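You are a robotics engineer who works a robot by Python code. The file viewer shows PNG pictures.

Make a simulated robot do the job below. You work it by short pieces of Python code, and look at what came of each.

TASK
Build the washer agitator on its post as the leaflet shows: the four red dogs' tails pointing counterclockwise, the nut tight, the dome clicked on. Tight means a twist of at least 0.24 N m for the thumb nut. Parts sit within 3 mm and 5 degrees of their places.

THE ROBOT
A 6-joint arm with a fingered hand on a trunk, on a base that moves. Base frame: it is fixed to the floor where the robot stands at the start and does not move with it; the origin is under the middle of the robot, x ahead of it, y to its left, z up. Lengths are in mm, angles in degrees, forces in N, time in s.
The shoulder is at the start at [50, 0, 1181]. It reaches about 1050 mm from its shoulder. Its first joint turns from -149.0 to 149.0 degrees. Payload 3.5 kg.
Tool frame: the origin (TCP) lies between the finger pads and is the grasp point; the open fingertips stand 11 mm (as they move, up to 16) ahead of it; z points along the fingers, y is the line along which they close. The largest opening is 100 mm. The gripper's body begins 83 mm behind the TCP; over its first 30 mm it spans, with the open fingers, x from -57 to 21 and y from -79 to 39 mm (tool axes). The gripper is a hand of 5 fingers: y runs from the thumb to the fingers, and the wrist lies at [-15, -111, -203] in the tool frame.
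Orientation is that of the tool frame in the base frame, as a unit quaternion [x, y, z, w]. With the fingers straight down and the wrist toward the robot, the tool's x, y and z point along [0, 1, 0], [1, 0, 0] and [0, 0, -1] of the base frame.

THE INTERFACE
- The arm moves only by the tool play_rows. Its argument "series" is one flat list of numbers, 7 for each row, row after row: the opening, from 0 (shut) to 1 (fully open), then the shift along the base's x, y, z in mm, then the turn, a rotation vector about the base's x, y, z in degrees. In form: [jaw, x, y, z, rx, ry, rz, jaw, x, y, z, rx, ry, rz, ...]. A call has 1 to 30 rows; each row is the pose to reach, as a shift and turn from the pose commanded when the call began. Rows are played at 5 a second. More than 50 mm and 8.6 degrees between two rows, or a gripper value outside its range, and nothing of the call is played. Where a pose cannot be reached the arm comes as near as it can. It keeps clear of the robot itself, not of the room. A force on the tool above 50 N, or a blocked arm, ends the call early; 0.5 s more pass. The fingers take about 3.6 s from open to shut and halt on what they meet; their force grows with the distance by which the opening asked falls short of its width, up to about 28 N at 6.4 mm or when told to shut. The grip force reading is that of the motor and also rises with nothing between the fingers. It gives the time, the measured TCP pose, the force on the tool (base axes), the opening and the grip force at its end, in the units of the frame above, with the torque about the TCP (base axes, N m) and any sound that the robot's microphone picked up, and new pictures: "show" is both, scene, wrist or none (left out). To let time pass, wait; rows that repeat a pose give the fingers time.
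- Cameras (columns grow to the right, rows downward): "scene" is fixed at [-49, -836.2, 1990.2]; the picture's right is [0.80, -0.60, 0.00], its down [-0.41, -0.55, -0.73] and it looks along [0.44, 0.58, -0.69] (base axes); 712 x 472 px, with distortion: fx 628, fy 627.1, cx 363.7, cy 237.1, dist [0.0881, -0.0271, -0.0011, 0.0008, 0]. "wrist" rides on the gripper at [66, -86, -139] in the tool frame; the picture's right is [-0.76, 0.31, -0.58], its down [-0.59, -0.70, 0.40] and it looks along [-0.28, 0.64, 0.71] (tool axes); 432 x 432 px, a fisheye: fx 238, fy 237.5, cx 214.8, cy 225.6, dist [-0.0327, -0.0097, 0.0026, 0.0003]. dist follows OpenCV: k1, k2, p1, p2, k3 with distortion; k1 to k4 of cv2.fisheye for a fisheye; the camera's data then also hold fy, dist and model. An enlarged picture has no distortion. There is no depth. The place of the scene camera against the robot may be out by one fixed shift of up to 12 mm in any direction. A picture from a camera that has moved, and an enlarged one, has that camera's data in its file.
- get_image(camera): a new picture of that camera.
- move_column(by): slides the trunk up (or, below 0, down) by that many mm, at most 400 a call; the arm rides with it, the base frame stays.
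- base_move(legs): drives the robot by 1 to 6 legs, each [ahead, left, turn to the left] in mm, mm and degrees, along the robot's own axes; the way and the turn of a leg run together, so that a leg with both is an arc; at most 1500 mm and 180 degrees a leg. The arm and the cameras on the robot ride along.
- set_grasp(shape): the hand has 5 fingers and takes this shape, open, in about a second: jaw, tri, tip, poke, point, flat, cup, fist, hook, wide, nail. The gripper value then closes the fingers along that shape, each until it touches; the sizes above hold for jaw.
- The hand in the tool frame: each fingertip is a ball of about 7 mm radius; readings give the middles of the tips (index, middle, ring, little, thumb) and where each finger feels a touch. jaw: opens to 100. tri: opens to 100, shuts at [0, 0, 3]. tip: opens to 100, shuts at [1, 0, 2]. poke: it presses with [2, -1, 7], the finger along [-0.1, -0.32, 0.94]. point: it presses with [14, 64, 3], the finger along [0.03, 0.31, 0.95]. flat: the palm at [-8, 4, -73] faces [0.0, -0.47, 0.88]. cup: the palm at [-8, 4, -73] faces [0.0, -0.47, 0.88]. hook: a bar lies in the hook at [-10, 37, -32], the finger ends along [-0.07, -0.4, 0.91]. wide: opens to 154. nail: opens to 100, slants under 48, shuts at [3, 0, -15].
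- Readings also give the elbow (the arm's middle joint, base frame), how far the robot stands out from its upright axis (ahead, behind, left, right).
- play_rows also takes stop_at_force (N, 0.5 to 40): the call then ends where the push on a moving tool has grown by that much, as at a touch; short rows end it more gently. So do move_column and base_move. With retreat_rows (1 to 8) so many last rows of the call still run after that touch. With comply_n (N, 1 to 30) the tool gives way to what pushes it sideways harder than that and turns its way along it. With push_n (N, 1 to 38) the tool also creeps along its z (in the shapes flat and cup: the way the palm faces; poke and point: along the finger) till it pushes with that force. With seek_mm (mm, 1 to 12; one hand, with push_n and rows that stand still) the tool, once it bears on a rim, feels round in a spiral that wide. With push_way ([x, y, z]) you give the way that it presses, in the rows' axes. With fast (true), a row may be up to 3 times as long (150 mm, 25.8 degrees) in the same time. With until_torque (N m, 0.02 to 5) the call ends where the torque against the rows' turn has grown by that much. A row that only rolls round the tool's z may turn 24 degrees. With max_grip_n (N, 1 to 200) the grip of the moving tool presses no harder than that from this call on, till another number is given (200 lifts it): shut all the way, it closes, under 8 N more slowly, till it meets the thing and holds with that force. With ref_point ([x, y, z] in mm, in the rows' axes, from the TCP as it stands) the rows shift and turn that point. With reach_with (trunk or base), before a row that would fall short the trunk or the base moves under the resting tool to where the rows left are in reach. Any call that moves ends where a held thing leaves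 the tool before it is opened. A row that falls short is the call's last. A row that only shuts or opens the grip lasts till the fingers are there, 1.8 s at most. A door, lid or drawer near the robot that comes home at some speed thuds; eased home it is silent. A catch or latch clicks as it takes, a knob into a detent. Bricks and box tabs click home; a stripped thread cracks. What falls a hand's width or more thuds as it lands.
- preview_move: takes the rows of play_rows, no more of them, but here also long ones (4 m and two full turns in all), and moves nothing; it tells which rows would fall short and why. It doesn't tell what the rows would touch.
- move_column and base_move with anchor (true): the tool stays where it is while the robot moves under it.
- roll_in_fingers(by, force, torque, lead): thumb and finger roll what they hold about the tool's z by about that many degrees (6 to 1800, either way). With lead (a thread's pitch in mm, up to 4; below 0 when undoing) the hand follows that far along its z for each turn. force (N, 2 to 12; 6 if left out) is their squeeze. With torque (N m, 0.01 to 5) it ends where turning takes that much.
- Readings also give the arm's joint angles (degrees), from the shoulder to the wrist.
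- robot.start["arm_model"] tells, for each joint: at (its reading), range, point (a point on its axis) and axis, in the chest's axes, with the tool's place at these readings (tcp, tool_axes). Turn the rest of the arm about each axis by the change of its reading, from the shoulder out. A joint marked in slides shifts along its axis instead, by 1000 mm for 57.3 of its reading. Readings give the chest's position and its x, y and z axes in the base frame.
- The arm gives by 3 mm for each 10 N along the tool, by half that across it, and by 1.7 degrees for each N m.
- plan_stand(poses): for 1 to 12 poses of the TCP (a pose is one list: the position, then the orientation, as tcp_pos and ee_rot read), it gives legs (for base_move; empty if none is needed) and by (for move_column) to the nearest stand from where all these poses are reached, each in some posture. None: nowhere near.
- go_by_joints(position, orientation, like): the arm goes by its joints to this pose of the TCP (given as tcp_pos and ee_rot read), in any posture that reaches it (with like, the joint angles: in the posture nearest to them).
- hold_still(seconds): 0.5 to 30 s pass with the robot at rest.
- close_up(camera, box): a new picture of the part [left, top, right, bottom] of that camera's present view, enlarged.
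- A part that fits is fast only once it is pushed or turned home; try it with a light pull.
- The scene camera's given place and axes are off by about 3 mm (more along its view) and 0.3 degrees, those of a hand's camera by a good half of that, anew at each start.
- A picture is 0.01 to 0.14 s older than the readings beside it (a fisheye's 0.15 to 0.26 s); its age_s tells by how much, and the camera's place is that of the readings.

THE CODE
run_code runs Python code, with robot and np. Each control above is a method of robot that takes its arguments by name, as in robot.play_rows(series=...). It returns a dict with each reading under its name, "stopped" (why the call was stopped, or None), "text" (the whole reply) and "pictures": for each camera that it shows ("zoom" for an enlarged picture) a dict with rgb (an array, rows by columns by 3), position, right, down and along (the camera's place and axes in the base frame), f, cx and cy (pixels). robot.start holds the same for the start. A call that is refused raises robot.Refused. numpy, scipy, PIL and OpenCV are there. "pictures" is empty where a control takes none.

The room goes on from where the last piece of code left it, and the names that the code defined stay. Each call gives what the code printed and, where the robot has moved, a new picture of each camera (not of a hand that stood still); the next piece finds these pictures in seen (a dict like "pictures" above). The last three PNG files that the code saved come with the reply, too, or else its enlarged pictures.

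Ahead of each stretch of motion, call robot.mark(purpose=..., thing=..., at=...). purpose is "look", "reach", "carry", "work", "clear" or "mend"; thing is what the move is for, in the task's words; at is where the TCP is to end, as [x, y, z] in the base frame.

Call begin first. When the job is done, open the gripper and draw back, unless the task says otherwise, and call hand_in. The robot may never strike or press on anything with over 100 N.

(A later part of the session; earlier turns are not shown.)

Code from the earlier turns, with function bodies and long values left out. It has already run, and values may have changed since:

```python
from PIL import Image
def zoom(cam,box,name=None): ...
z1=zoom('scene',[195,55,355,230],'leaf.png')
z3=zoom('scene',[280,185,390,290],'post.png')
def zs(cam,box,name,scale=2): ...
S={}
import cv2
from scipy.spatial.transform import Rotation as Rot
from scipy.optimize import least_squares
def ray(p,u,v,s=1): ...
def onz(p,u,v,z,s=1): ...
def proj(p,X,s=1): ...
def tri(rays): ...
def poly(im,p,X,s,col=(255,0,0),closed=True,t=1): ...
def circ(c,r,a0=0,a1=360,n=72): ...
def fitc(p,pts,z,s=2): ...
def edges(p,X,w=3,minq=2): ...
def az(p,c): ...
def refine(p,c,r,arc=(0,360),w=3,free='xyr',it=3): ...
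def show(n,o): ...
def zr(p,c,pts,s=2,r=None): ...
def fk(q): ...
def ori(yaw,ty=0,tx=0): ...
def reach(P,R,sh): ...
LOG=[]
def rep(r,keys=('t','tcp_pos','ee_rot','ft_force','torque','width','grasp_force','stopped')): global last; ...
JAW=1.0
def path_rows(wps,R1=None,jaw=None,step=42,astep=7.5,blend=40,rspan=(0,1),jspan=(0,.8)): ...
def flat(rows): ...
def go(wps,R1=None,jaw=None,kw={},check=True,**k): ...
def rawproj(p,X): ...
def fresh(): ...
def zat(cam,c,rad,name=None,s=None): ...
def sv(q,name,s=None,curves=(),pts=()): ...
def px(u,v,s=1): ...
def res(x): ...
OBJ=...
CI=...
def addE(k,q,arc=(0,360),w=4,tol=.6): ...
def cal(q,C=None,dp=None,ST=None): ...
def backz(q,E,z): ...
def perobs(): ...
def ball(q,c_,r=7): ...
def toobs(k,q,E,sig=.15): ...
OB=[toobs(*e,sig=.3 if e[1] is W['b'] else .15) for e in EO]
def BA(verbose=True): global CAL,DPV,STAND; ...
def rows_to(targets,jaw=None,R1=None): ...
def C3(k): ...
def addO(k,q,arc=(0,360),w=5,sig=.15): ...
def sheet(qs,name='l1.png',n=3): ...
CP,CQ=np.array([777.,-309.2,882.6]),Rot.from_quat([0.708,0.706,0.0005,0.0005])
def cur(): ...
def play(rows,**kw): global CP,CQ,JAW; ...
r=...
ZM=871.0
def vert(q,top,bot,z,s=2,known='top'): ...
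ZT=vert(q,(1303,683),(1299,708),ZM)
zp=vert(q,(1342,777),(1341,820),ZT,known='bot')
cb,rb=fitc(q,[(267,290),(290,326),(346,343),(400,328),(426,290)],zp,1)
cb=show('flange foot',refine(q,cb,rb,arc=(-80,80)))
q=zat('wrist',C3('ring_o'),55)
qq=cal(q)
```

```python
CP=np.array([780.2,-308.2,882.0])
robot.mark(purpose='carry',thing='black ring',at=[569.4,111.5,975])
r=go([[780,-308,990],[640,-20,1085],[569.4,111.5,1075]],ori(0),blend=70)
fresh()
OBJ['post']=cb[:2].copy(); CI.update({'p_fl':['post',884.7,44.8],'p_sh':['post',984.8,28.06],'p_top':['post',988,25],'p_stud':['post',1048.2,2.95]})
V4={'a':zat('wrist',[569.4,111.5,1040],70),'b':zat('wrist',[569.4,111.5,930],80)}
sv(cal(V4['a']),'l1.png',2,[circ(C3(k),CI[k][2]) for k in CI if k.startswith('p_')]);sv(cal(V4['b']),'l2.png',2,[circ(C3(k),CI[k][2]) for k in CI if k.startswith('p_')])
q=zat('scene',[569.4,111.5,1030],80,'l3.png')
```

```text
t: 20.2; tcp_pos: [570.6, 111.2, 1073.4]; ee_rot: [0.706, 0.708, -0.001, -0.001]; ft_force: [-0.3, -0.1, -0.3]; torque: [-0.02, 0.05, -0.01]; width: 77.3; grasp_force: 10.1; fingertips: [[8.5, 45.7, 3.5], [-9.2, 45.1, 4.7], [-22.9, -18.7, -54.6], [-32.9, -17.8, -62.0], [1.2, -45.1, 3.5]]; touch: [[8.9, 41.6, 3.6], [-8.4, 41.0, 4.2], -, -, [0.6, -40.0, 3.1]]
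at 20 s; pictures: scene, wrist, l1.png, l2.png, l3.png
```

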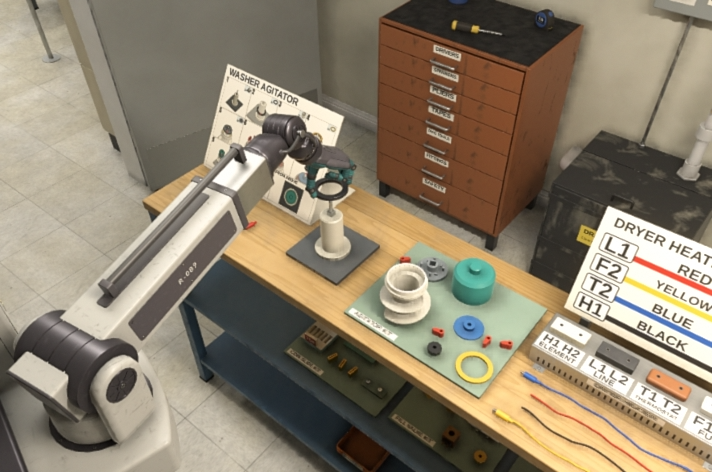

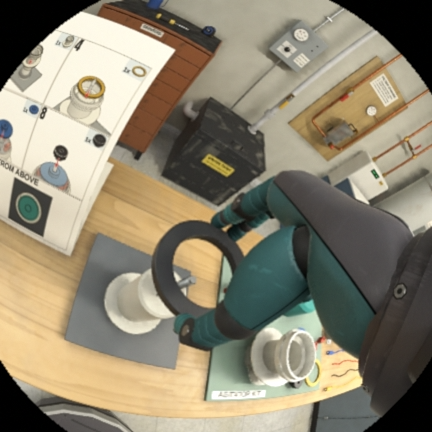

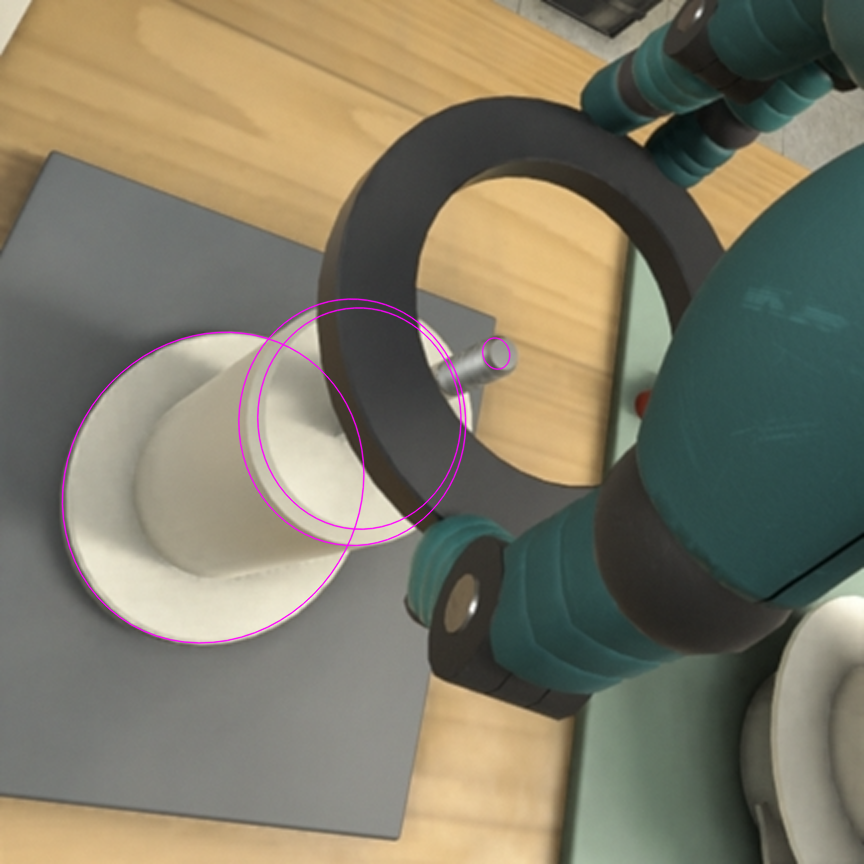

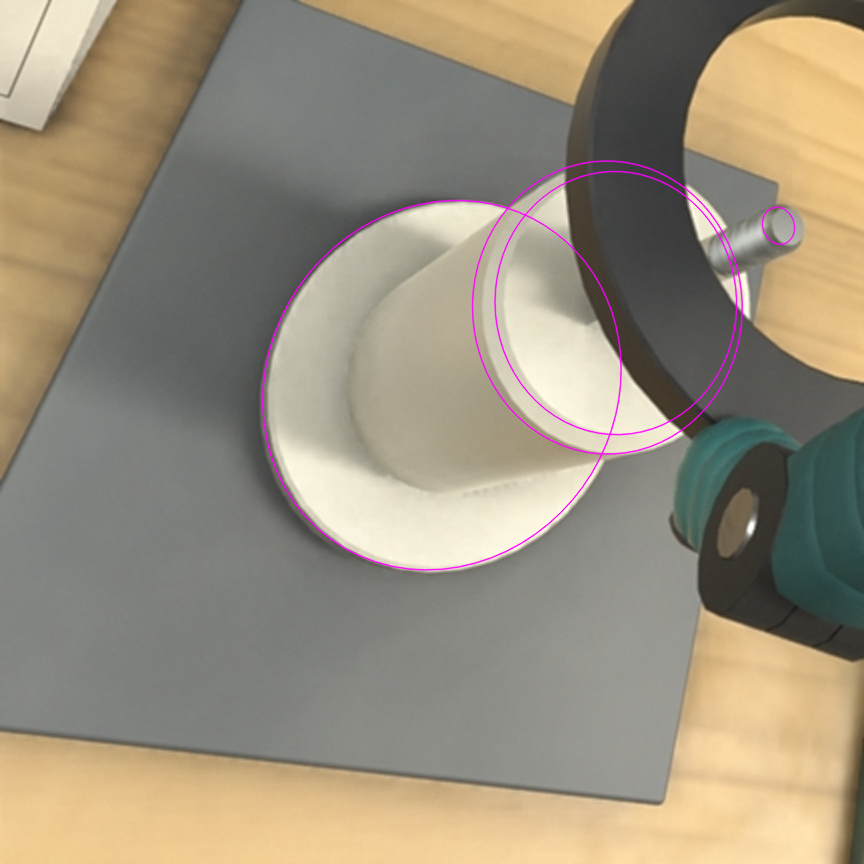

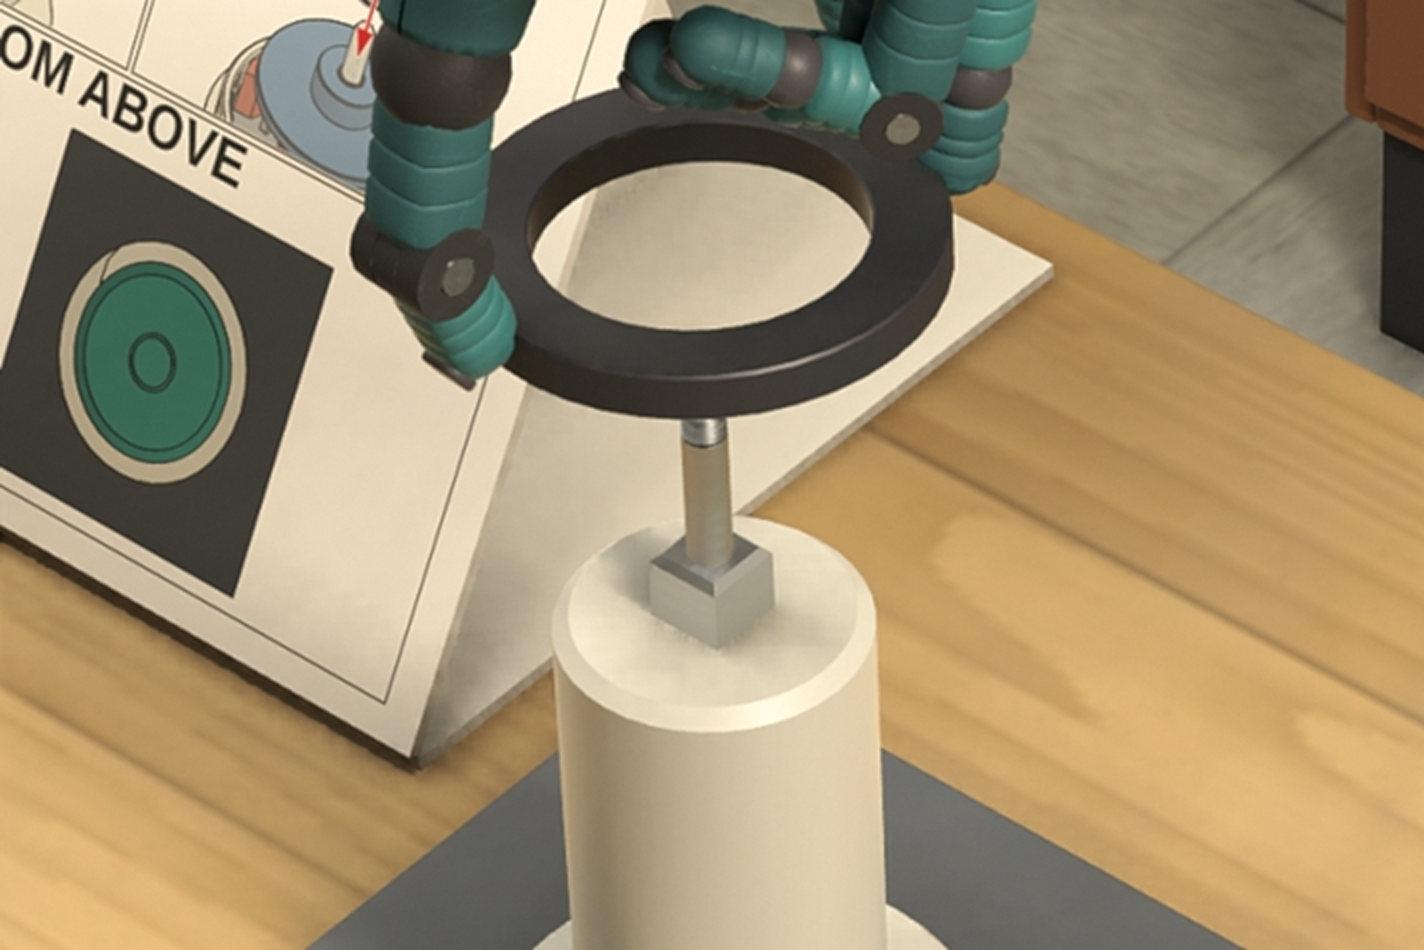

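```python
def circ3(c_,r,tilt,a0=0,a1=360,n=72,dz=0):
    return np.array(c_)+Rot.from_rotvec(np.radians([tilt[0],tilt[1],0])).apply(circ([0,0,dz],r,a0,a1,n))
def fit3(items,c_,tilt=(0,0),ws=(7,4,2.5,2),ftilt=True,verbose=True):
    # items: (picture, radius, dz, arc)
    x=np.r_[c_,tilt,np.zeros(len(items))]; qs=[cal(it[0]) for it in items]
    for w in ws:
        Es=[]
        for i,(q,(_,r,dz,arc)) in enumerate(zip(qs,items)):
            a=az(q,x[:3]); Es.append(edges(q,circ3(x[:3],r+x[5+i],x[3:5],a+arc[0],a+arc[1],dz=dz),w))
        def res(v):
            R=Rot.from_rotvec(np.radians([v[3],v[4],0])); out=[v[5:]/.25*.1,(v[3:5]-tilt)*(.02 if ftilt else 10)]
            for i,(q,(_,r,dz,arc),E) in enumerate(zip(qs,items,Es)):
                if len(E)<3: continue
                ql=dict(q,position=R.inv().apply(q['position']-v[:3]),**{k:R.inv().apply(q[k]) for k in('right','down','along')})
                out.append(np.linalg.norm(backz(ql,E,dz)[:,:2],axis=1)-r-v[5+i])
            return np.concatenate(out)
        o=least_squares(res,x,loss='cauchy',f_scale=.15 if w<5 else .5); x=o.x
    if verbose: print('c',x[:3],'tilt',x[3:5],'dr',x[5:],'med',np.median(abs(o.fun)).round(2))
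    for i,(it,E) in enumerate(zip(items,Es)):
        it[0].setdefault('cv',[]).append(circ3(x[:3],it[1]+x[5+i],x[3:5],dz=it[2])); it[0].setdefault('ep',[]).append(E)
    return x[:3],x[3:5]
def view(qs,name='l1.png',s=1):
    ims=[sv(cal(q),None,s,q.pop('cv',[]),q.pop('ep',[])) for q in qs]; H=max(i.shape[0] for i in ims)
    Image.fromarray(np.hstack([np.pad(i,((0,H-i.shape[0]),(0,0),(0,0))) for i in ims])).save(name)
ALL=(0,360)
qs4=q
addO('p_fl',S['post'],(-115,115)); addO('p_fl',V4['b'],(-100,100)); addO('p_stud',S['posttop']); addO('p_stud',V4['a'],w=2.5); addO('p_sh',S['posttop'],(-90,90)); addO('p_sh',V4['b'],(-60,80),w=6)
BA()
cr,tr=fit3([(qs4,28.6,0,ALL),(qs4,41.76,0,(-50,90)),(V4['a'],28.6,0,(130,400)),(V4['a'],41.76,0,(150,290))],CP-[0,0,2.8])
view([qs4,V4['a']]); print(CP,qs4['rd']['tcp_pos'],V4['a']['position']-CQ.apply([66,-86,-139]))
sheet([V4['a'],V4['b']],'l2.png',2)
V4['aug']=zat('wrist',[590,-150,940],95,'l3.png')
```

```text
p_fl scene [-0.41 -0.62] 0.16 0.05 51
p_fl wrist [ 0.29 -1.19] 0.16 0.06 67
p_stud scene [-0.04  0.06] 0.03 0.02 58
p_stud wrist [ 0.22 -0.28] 0.5 0.1 32
p_sh scene [0.05 0.09] -0.09 0.03 69
p_sh wrist [ 0.99 -1.72] 0.16 0.05 65
cost 58.0 55 {'scene': array([ 1.15,  5.68, -0.16, -0.1 ,  0.06,  0.22]), 'wrist': array([-0.01, -0.13, -0.08,  0.1 , -0.04,  0.03])} sd [1.48 1.49 1.48 0.11 0.1  0.11] stand [ 0.76  0.09  0.02 -3.97 -3.21 -0.02]
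[[ 264.8  -450.6  1284.      0.07    0.01   -1.84   -0.02    0.01   -0.  ]
 [ 483.6   177.   1213.6    -0.13    0.43    0.48    0.06   -0.03    0.  ]
 [ 605.7  -273.8  1145.4    -0.33   -0.28    1.11   -0.01    0.04    0.02]
 [ 690.6  -243.8  1021.6     0.41    0.3     1.06   -0.02   -0.05    0.03]
 [ 701.   -238.2  1044.4     0.02   -0.36   -0.88    0.02    0.01   -0.04]]
   p_sh [ 483.6  177.  1213.6] [-1.28  3.43 -1.48 -0.55]
{'blue': [666.5, -277.9], 'cam': [718.3, -97.3], 'dogA': [603.3, -254.9], 'dogB': [671.8, -330.3], 'dogC': [698.6, -367.0], 'dome': [752.1, -199.9], 'nut': [560.5, -280.6], 'post': [570.3, 111.5], 'ring': [779.3, -308.4], 'yel': [601.1, -360.7]} [1.78 1.81]
{'blue_h': (885.0, 4.66), 'blue_o': (875.2, 33.65), 'cam_o': (882.1, 38.27), 'dogA': (886.9, 3.22), 'dogB': (887.0, 3.15), 'dogB2': (887.4, 3.66), 'dogC': (887.0, 3.14), 'dogC2': (887.3, 3.68), 'dome_k': (953.6, 11.91), 'dome_t': (937.7, 41.86), 'nut': (891.4, 4.23), 'p_fl': (884.3, 44.99), 'p_sh': (985.2, 28.05), 'p_stud': (1047.8, 3.22), 'ring_i': (879.7, 28.53), 'ring_o': (879.8, 41.67), 'yel_i': (876.7, 28.6), 'yel_o': (876.7, 38.98)} 1.9794650122092023
c [ 571.39  111.87 1072.22] tilt [-2.49  1.35] dr [ 0.47 -0.38  0.26  0.33] med 0.09
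[ 569.7   111.42 1074.6 ] [570.6, 111.2, 1073.4] [ 569.55  111.06 1074.54]
at 20 s; pictures: l1.png, l2.png, l3.png
```

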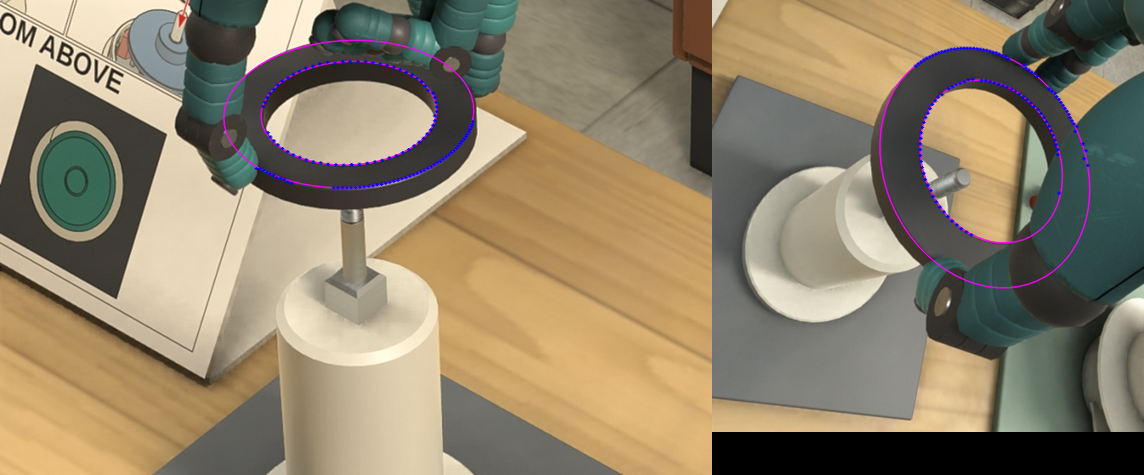

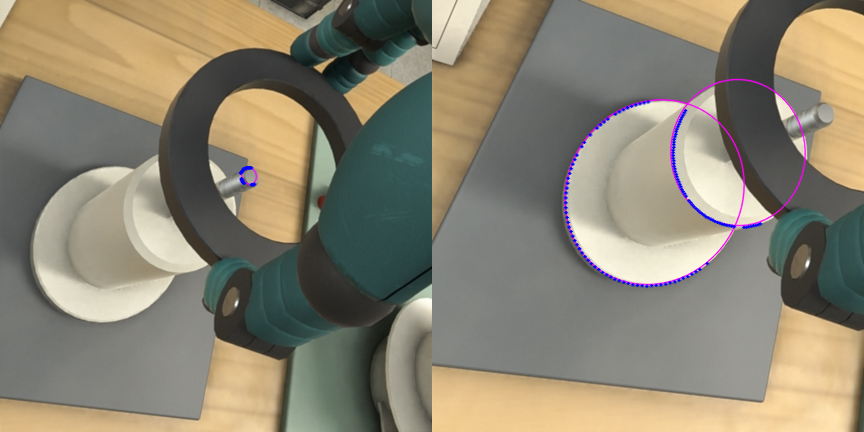

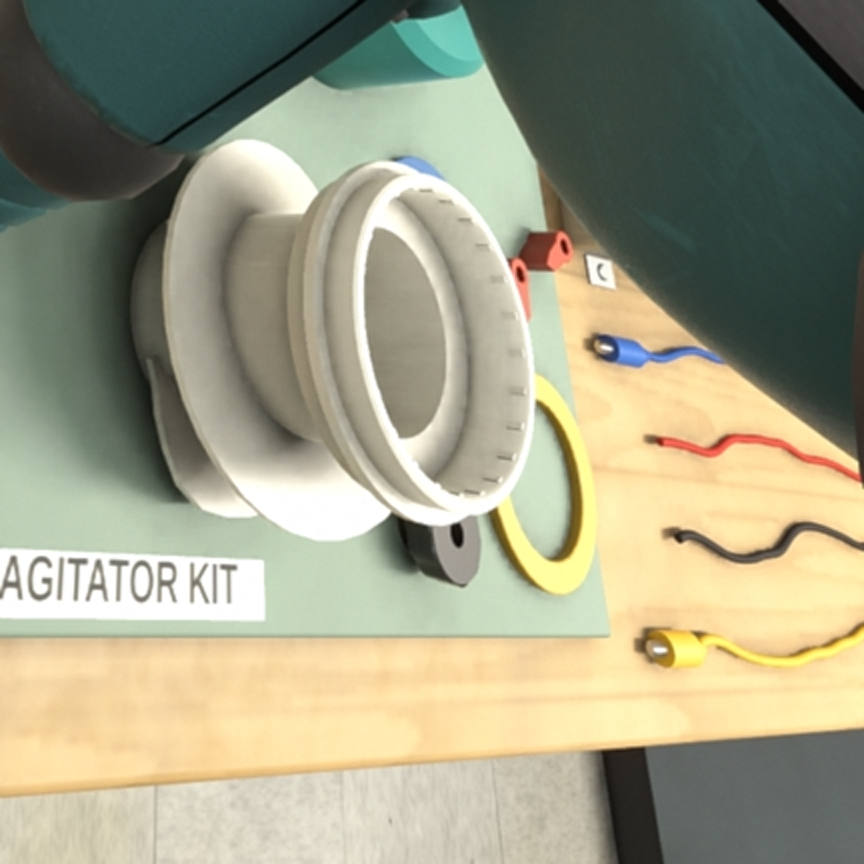

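```python
OB=[o for o in OB if not(o['k']=='p_sh' and o['q'] is V4['b'])]
robot.mark(purpose='carry',thing='black ring',at=[568.8,111,979])
dx,dy=-1.0,-.6; rv=[2.0,-1.0,0]
r=play([[JAW,dx*f,dy*f,-dz]+[a*f for a in rv] for f,dz in [(.3,14),(.7,38),(1,60),(1,71)]])
z0=CP[2]
r=play([[JAW,0,0,z-z0,0,0,0] for z in np.linspace(z0-3.5,979,7)],stop_at_force=5)
fresh(); q=zat('scene',[569.4,111.5,1010],70,'l1.png')
```

```text
t: 21.4; tcp_pos: [568.5, 110.3, 1002.5]; ee_rot: [0.705, 0.708, 0.02, -0.005]; ft_force: [-0.1, 0.2, -0.6]; torque: [0.01, 0.0, -0.04]; width: 77.3; grasp_force: 10.1; fingertips: [[8.5, 45.7, 3.5], [-9.2, 45.1, 4.7], [-22.9, -18.7, -54.6], [-32.9, -17.8, -62.0], [1.2, -45.1, 3.5]]; touch: [[8.0, 41.8, 3.5], [-9.2, 40.8, 4.0], -, -, [-0.1, -41.0, 3.2]]
t: 23.2; tcp_pos: [568.8, 109.1, 977.7]; ee_rot: [0.705, 0.708, 0.02, -0.005]; ft_force: [0.0, 1.5, 0.2]; torque: [0.04, 0.03, -0.02]; width: 76.5; grasp_force: 9.7; fingertips: [[8.6, 46.1, 3.3], [-7.2, 46.0, 4.2], [-22.9, -18.7, -54.6], [-32.9, -17.8, -62.0], [1.2, -45.1, 3.5]]; touch: [[8.9, 41.1, 2.4], [-8.3, 40.9, 3.3], -, -, [1.1, -40.4, 2.6]]
at 23 s; pictures: scene, wrist, l1.png
```

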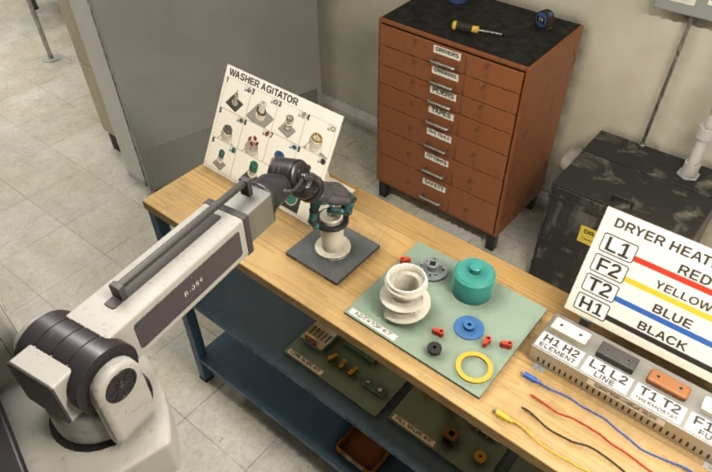

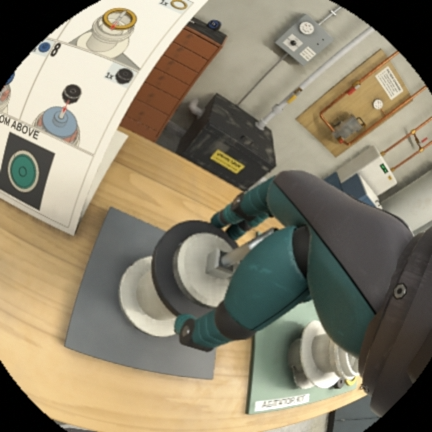

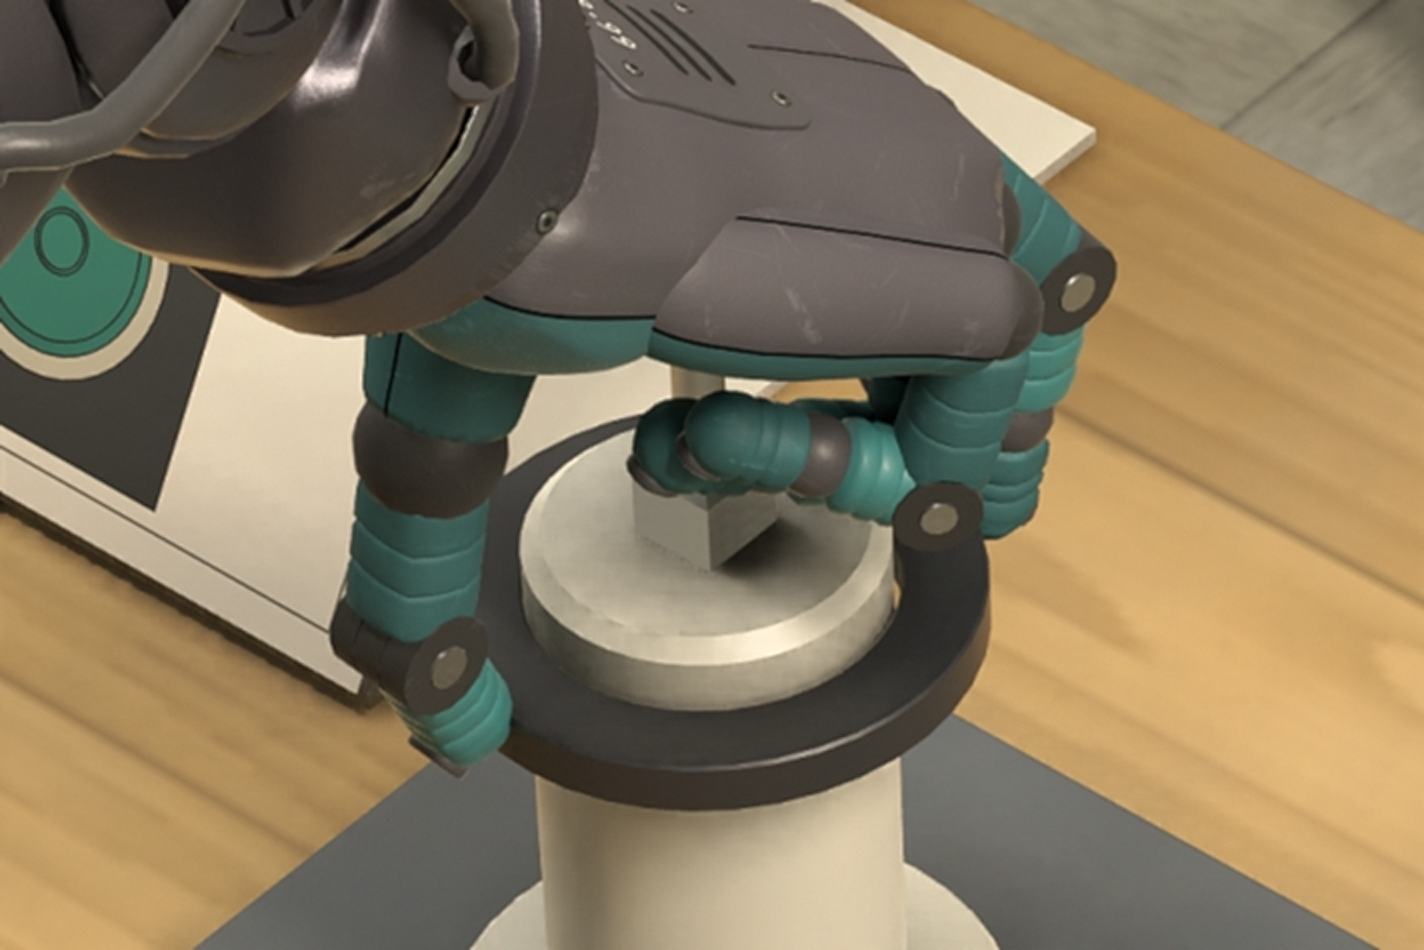

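```python
X,e=tri([ray(cal(S['aug']),604,287,2),ray(cal(V4['aug']),445,338,2)]); print(X,e)
ca,ta=fit3([(S['aug'],43.9,0,ALL),(S['aug'],40,0,(-90,90)),(V4['aug'],43.9,0,ALL),(V4['aug'],40,0,(-90,90))],X,ftilt=False)
q=cal(S['aug']); print(' flange bottom',zr(q,ca,[(327,330),(400,478),(620,553),(800,490),(878,340)]),'flange top',zr(q,ca,[(329,320),(620,537),(878,330)]),' bore',zr(q,ca,[(436,365),(500,268),(595,246),(700,275),(764,370)]))
view([S['aug'],V4['aug']])
z1['cam']='scene'; q=cal(z1); A=onz(q,448,461,ZT); B=onz(q,163,299,ZT); print('leaflet foot',A,B)
u=(B-A)/np.linalg.norm(B-A); o_,d=ray(q,543,165); print('leaflet top corner',o_+d*((A-o_)@u)/(d@u))
q=zs('scene',[272,178,312,214],'l2.png')
```

```text
[ 587.06 -149.4   977.91] [np.float64(0.7292257571491748), np.float64(0.7292257571491646)]
c [ 588.01 -149.28  978.39] tilt [-0. -0.] dr [ 0.09 -0.18  0.12 -0.62] med 0.12
 flange bottom [963.91  47.83] flange top [967.2   47.67]  bore [957.77  28.57]
leaflet foot [577.2  230.28 864.23] [475.97 635.03 864.23]
leaflet top corner [ 725.52  267.38 1123.3 ]
at 23 s; pictures: l1.png, l2.png
```

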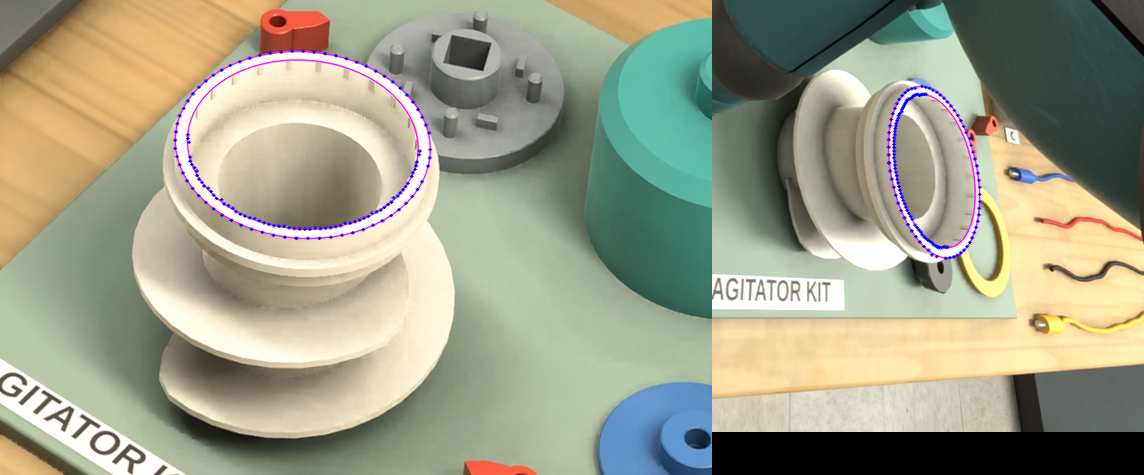

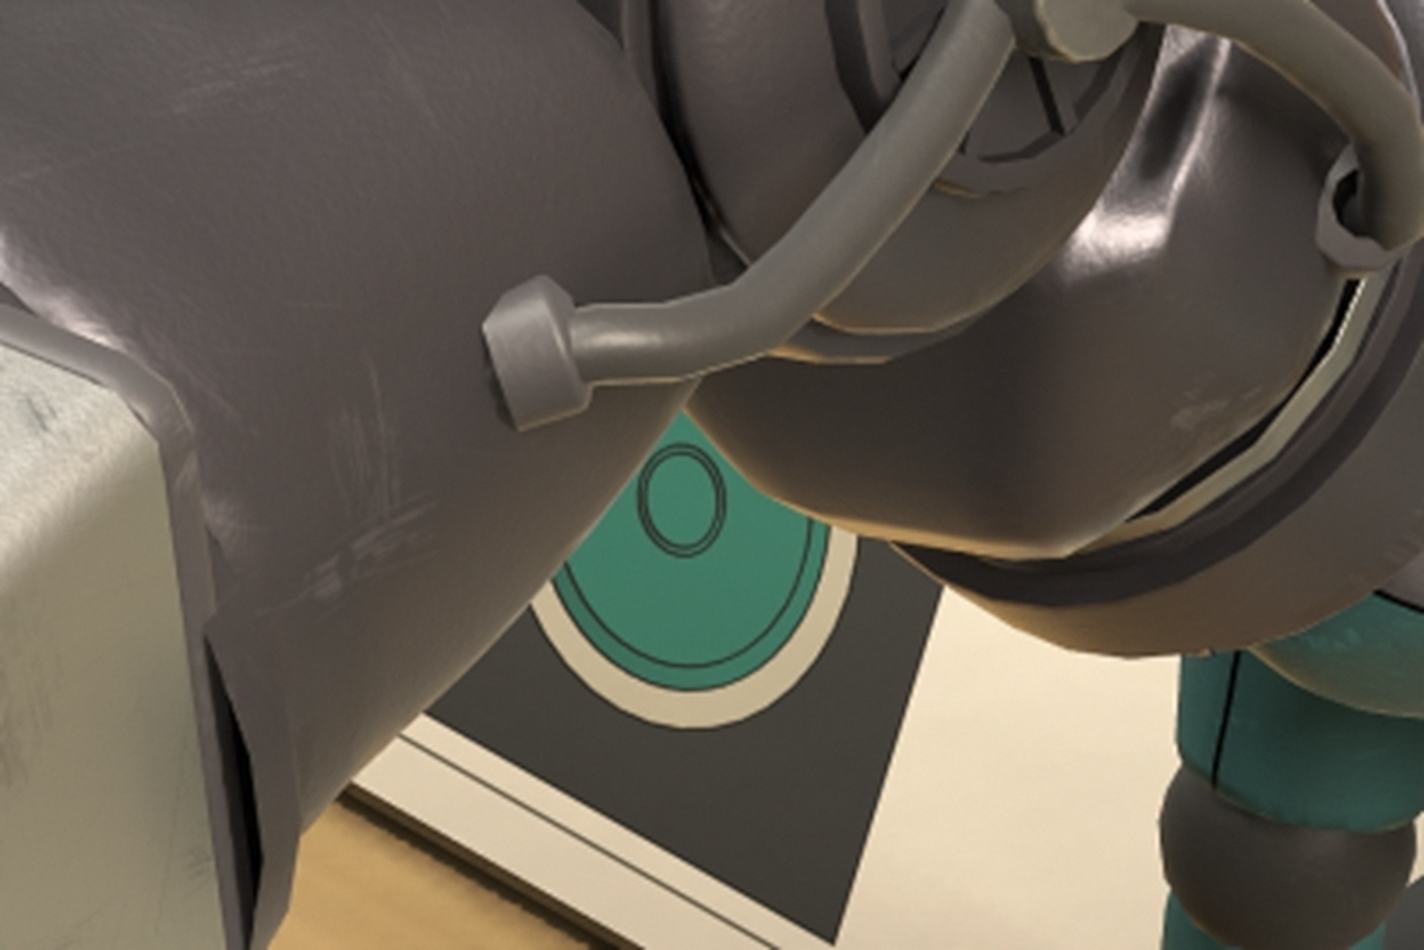

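```python
OBJ['aug']=ca[:2].copy(); CI['a_rim']=['aug',978.4,44.0]
def topview(q,c_,half=70,k=5):
    g=np.arange(-half,half,1/k); Y,X=np.meshgrid(-g,-g)   # up=+x, right=-y
    uv=proj(q,np.c_[c_[0]+X.ravel(),c_[1]+Y.ravel(),np.full(X.size,c_[2])]).astype(np.float32)
    return cv2.remap(q['rgb'],uv[:,0].reshape(X.shape),uv[:,1].reshape(X.shape),cv2.INTER_CUBIC)
# leaflet plane
q=cal(qs4); T_=np.array([725.5,267.4,1123.3]); up=(T_-A)/np.linalg.norm(T_-A); nrm=np.cross(u,up)
def onpl(uu,vv):
    o_,d=ray(q,uu,vv,2); X=o_+d*((A-o_)@nrm)/(d@nrm)-A; return np.array([-X@u,X@up])
c0=onpl(152,362); sq=[onpl(*a)-c0 for a in [(72,128),(333,268),(235,597)]]; print(sq); sc=84/np.mean(np.abs(sq))
for a in [(119,247),(110,257),(104,281),(60,360),(76,360)]:
    v=(onpl(*a)-c0)*sc; print(np.linalg.norm(v).round(1),'base angle',(np.degrees(np.arctan2(v[1],v[0]))-90+14.2).round(1))
q=cal(S['aug'])
for a in [(265,500),(300,605),(420,697),(550,726),(680,716),(770,683)]:
    o=least_squares(lambda z:np.linalg.norm(onz(q,*a,z[0],2)[:2]-ca[:2])-56,[950]); v=onz(q,*a,o.x[0],2)-ca; print(a,o.x,np.degrees(np.arctan2(v[1],v[0])).round(1),o.fun)
im=cv2.resize(qs4['rgb'][100:260,10:150],None,fx=4.375,fy=4.375,interpolation=cv2.INTER_CUBIC)
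tv=topview(q,[ca[0],ca[1],940]); tv=np.clip((tv.astype(float)-150)*2.4,0,255).astype(np.uint8)
Image.fromarray(np.hstack([im,tv])).save('l1.png')
```

```text
[array([-34.57,  34.28]), array([34.04, 34.3 ]), array([ 35.1 , -33.94])]
57.0 base angle 55.9
54.8 base angle 63.0
47.1 base angle 73.5
56.1 base angle -233.2
46.3 base angle -233.4
(265, 500) [920.23] 140.8 [1.79]
(300, 605) [918.37] 164.7 [-0.]
(420, 697) [923.43] -161.8 [0.]
(550, 726) [926.47] -137.3 [0.]
(680, 716) [928.45] -114.3 [0.]
(770, 683) [929.74] -96.8 [0.]
at 23 s; pictures: l1.png
```

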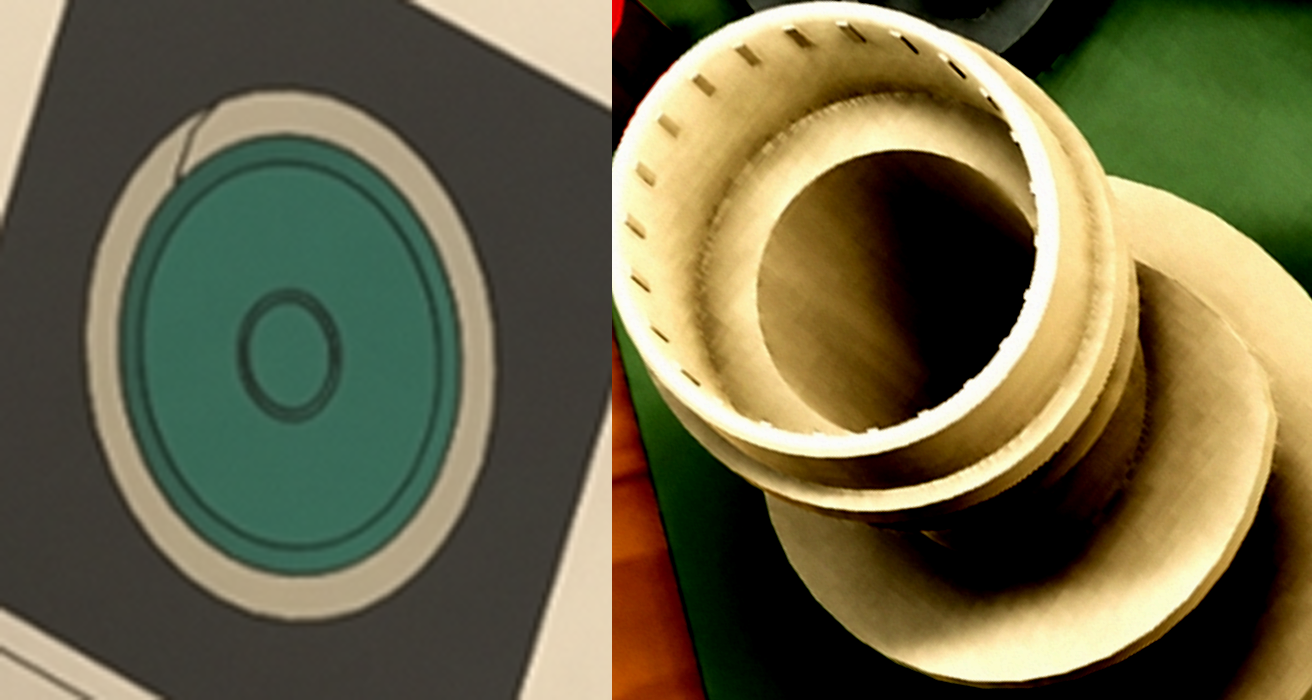

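```python
q=cal(S['aug'])
for a in [(770,683),(803,640),(817,590),(815,540),(803,505)]:
    z=930
    for _ in range(5): v=onz(q,*a,z,2)-ca; th=np.degrees(np.arctan2(v[1],v[0])); z=929.7+(th+96.8)*.098
    print(round(th,1),np.linalg.norm(v[:2]).round(1))
robot.mark(purpose='clear',thing='black ring',at=[569,111,1040])
r=play([[.86,0,1,0,0,0,0],[.95,0,1,0,0,0,0]])
robot.mark(purpose='reach',thing='auger',at=[588,-149.3,979])
r=go([[569,105,1065],[588,-149.3,1065],[588,-149.3,1000]],ori(-75),jaw=1.0,blend=60,rspan=(.2,.95))
fresh(); qw=zat('wrist',C3('a_rim')-[0,0,10],70); qs=zat('scene',[570,111,930],90,'l2.png')
c_,t_=fit3([(S['aug'],44,0,ALL),(qw,44,0,(-60,230))],C3('a_rim'),ftilt=False); view([qw],s=2); print(CP,qw['position']-CQ.apply([66,-86,-139]))
```

```text
-96.8 56.0
-86.1 52.5
-74.9 47.5
-63.3 42.2
-54.4 37.9
t: 25.1; tcp_pos: [569.2, 111.4, 978.0]; ee_rot: [0.705, 0.708, 0.02, -0.005]; ft_force: [-0.2, 0.5, 0.4]; torque: [0.01, -0.01, -0.01]; width: 94.4; grasp_force: 0.0; fingertips: [[8.7, 53.0, 0.7], [-8.1, 54.0, 4.4], [-22.9, -17.2, -41.2], [-33.6, -16.4, -50.7], [-0.7, -55.3, 2.8]]
t: 28.8; tcp_pos: [587.8, -149.4, 1000.1]; ee_rot: [0.992, 0.129, 0.0, -0.001]; ft_force: [0.1, -0.2, 0.3]; torque: [-0.01, 0.0, 0.0]; width: 99.1; grasp_force: 0.1; fingertips: [[9.1, 54.9, -0.3], [-8.6, 57.2, 4.2], [-22.9, -17.2, -41.2], [-32.2, -16.3, -49.0], [-0.2, -57.5, 3.1]]
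c [ 587.92 -149.32  978.44] tilt [ 0. -0.] dr [-0.01 -0.66] med 0.05
[ 587.95 -149.33 1000.02] [ 586.92 -150.45 1001.05]
at 29 s; pictures: scene, wrist, l2.png, l1.png
```

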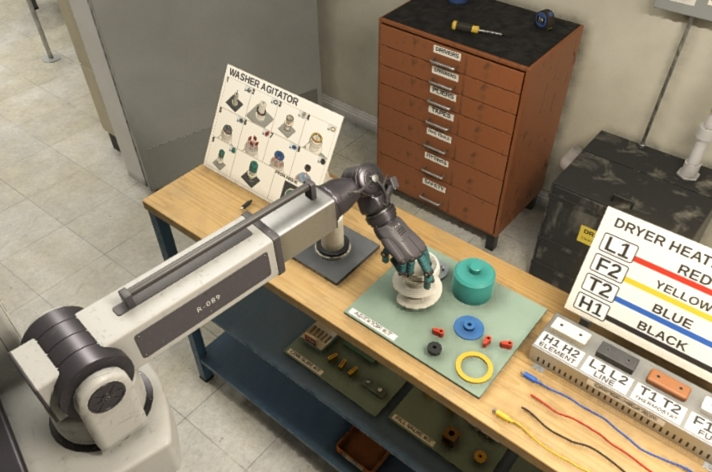

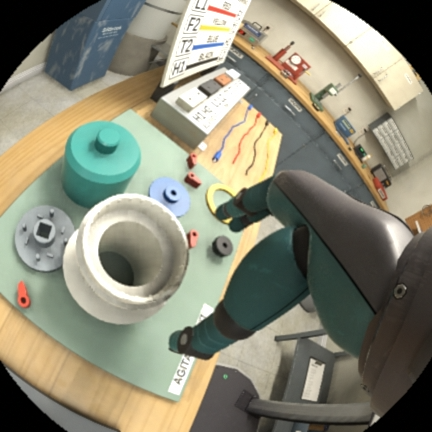

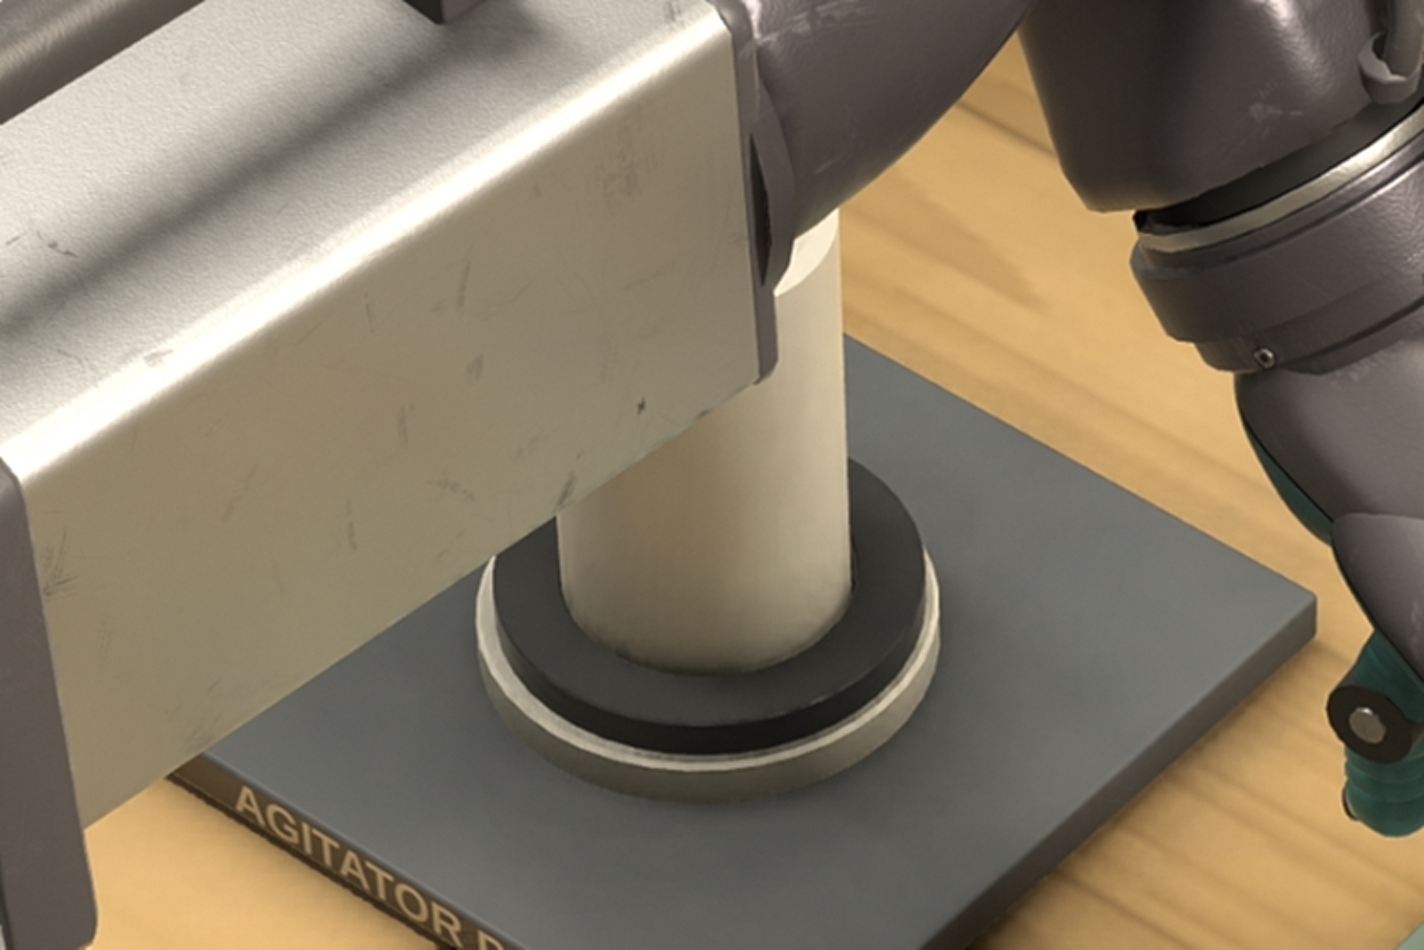

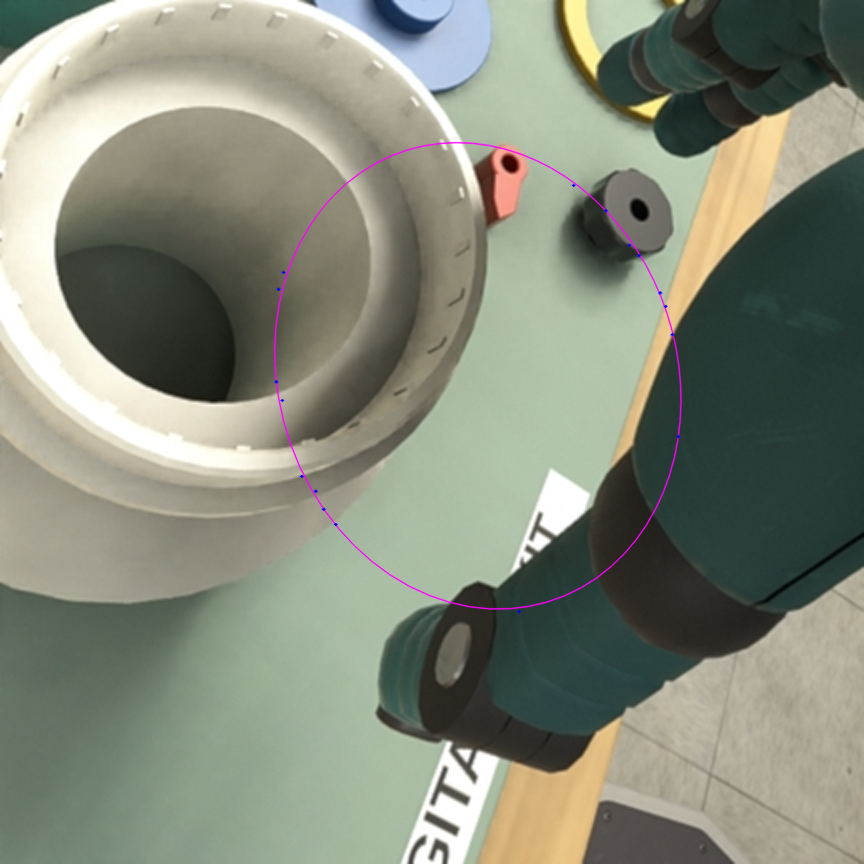

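```python
print(last['text'])
qw=zat('wrist',[640,-140,960],80,'l1.png'); qs=zat('scene',[650,-140,930],100,'l2.png')
V5={k:zat('wrist',C3(k),rad) for k,rad in [('cam_o',55),('nut',25),('dogA',25),('blue_h',30),('dogB',25),('dogC',25),('dome_t',60),('yel_i',50)]}
V5['dogD']=zat('wrist',[680,-35,885],28)
ims=[sv(cal(V5[k]),None,1,[circ(C3(k),CI[k][2])] if k in CI else []) for k in V5]
Image.fromarray(np.vstack([np.hstack(ims[i:i+3]) for i in (0,3,6)])).save('l3.png')
```

```text
t: 28.8
tcp_pos: [587.8, -149.4, 1000.1]
ee_rot: [0.992, 0.129, 0.0, -0.001]
ft_force: [0.1, -0.2, 0.3]
torque: [-0.01, 0.0, 0.0]
width: 99.1
grasp_force: 0.1
shape: tri
fingertips: [[9.1, 54.9, -0.3], [-8.6, 57.2, 4.2], [-22.9, -17.2, -41.2], [-32.2, -16.3, -49.0], [-0.2, -57.5, 3.1]]
joint angles: [-6.8, 92.0, 0.0, 6.8, -36.5, -86.6, 82.2]
elbow: [448.7, -59.6, 1196.3]
joints allow a turn about the tool's z of: [50.0, -190.0]
trunk travel left (down, up): [-676.0, 34.0]
robot x, y, heading: [-98.8, -119.3, -0.2]
stands out: [744.0, 342.0, 310.0, 310.0]
chest position: [-99.1, -115.6, 1181.3]
chest axes: [[1.0, -0.0029, 0.0006], [0.0029, 1.0, -0.0008], [-0.0006, 0.0008, 1.0]]
at 29 s; pictures: l1.png, l2.png, l3.png
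```

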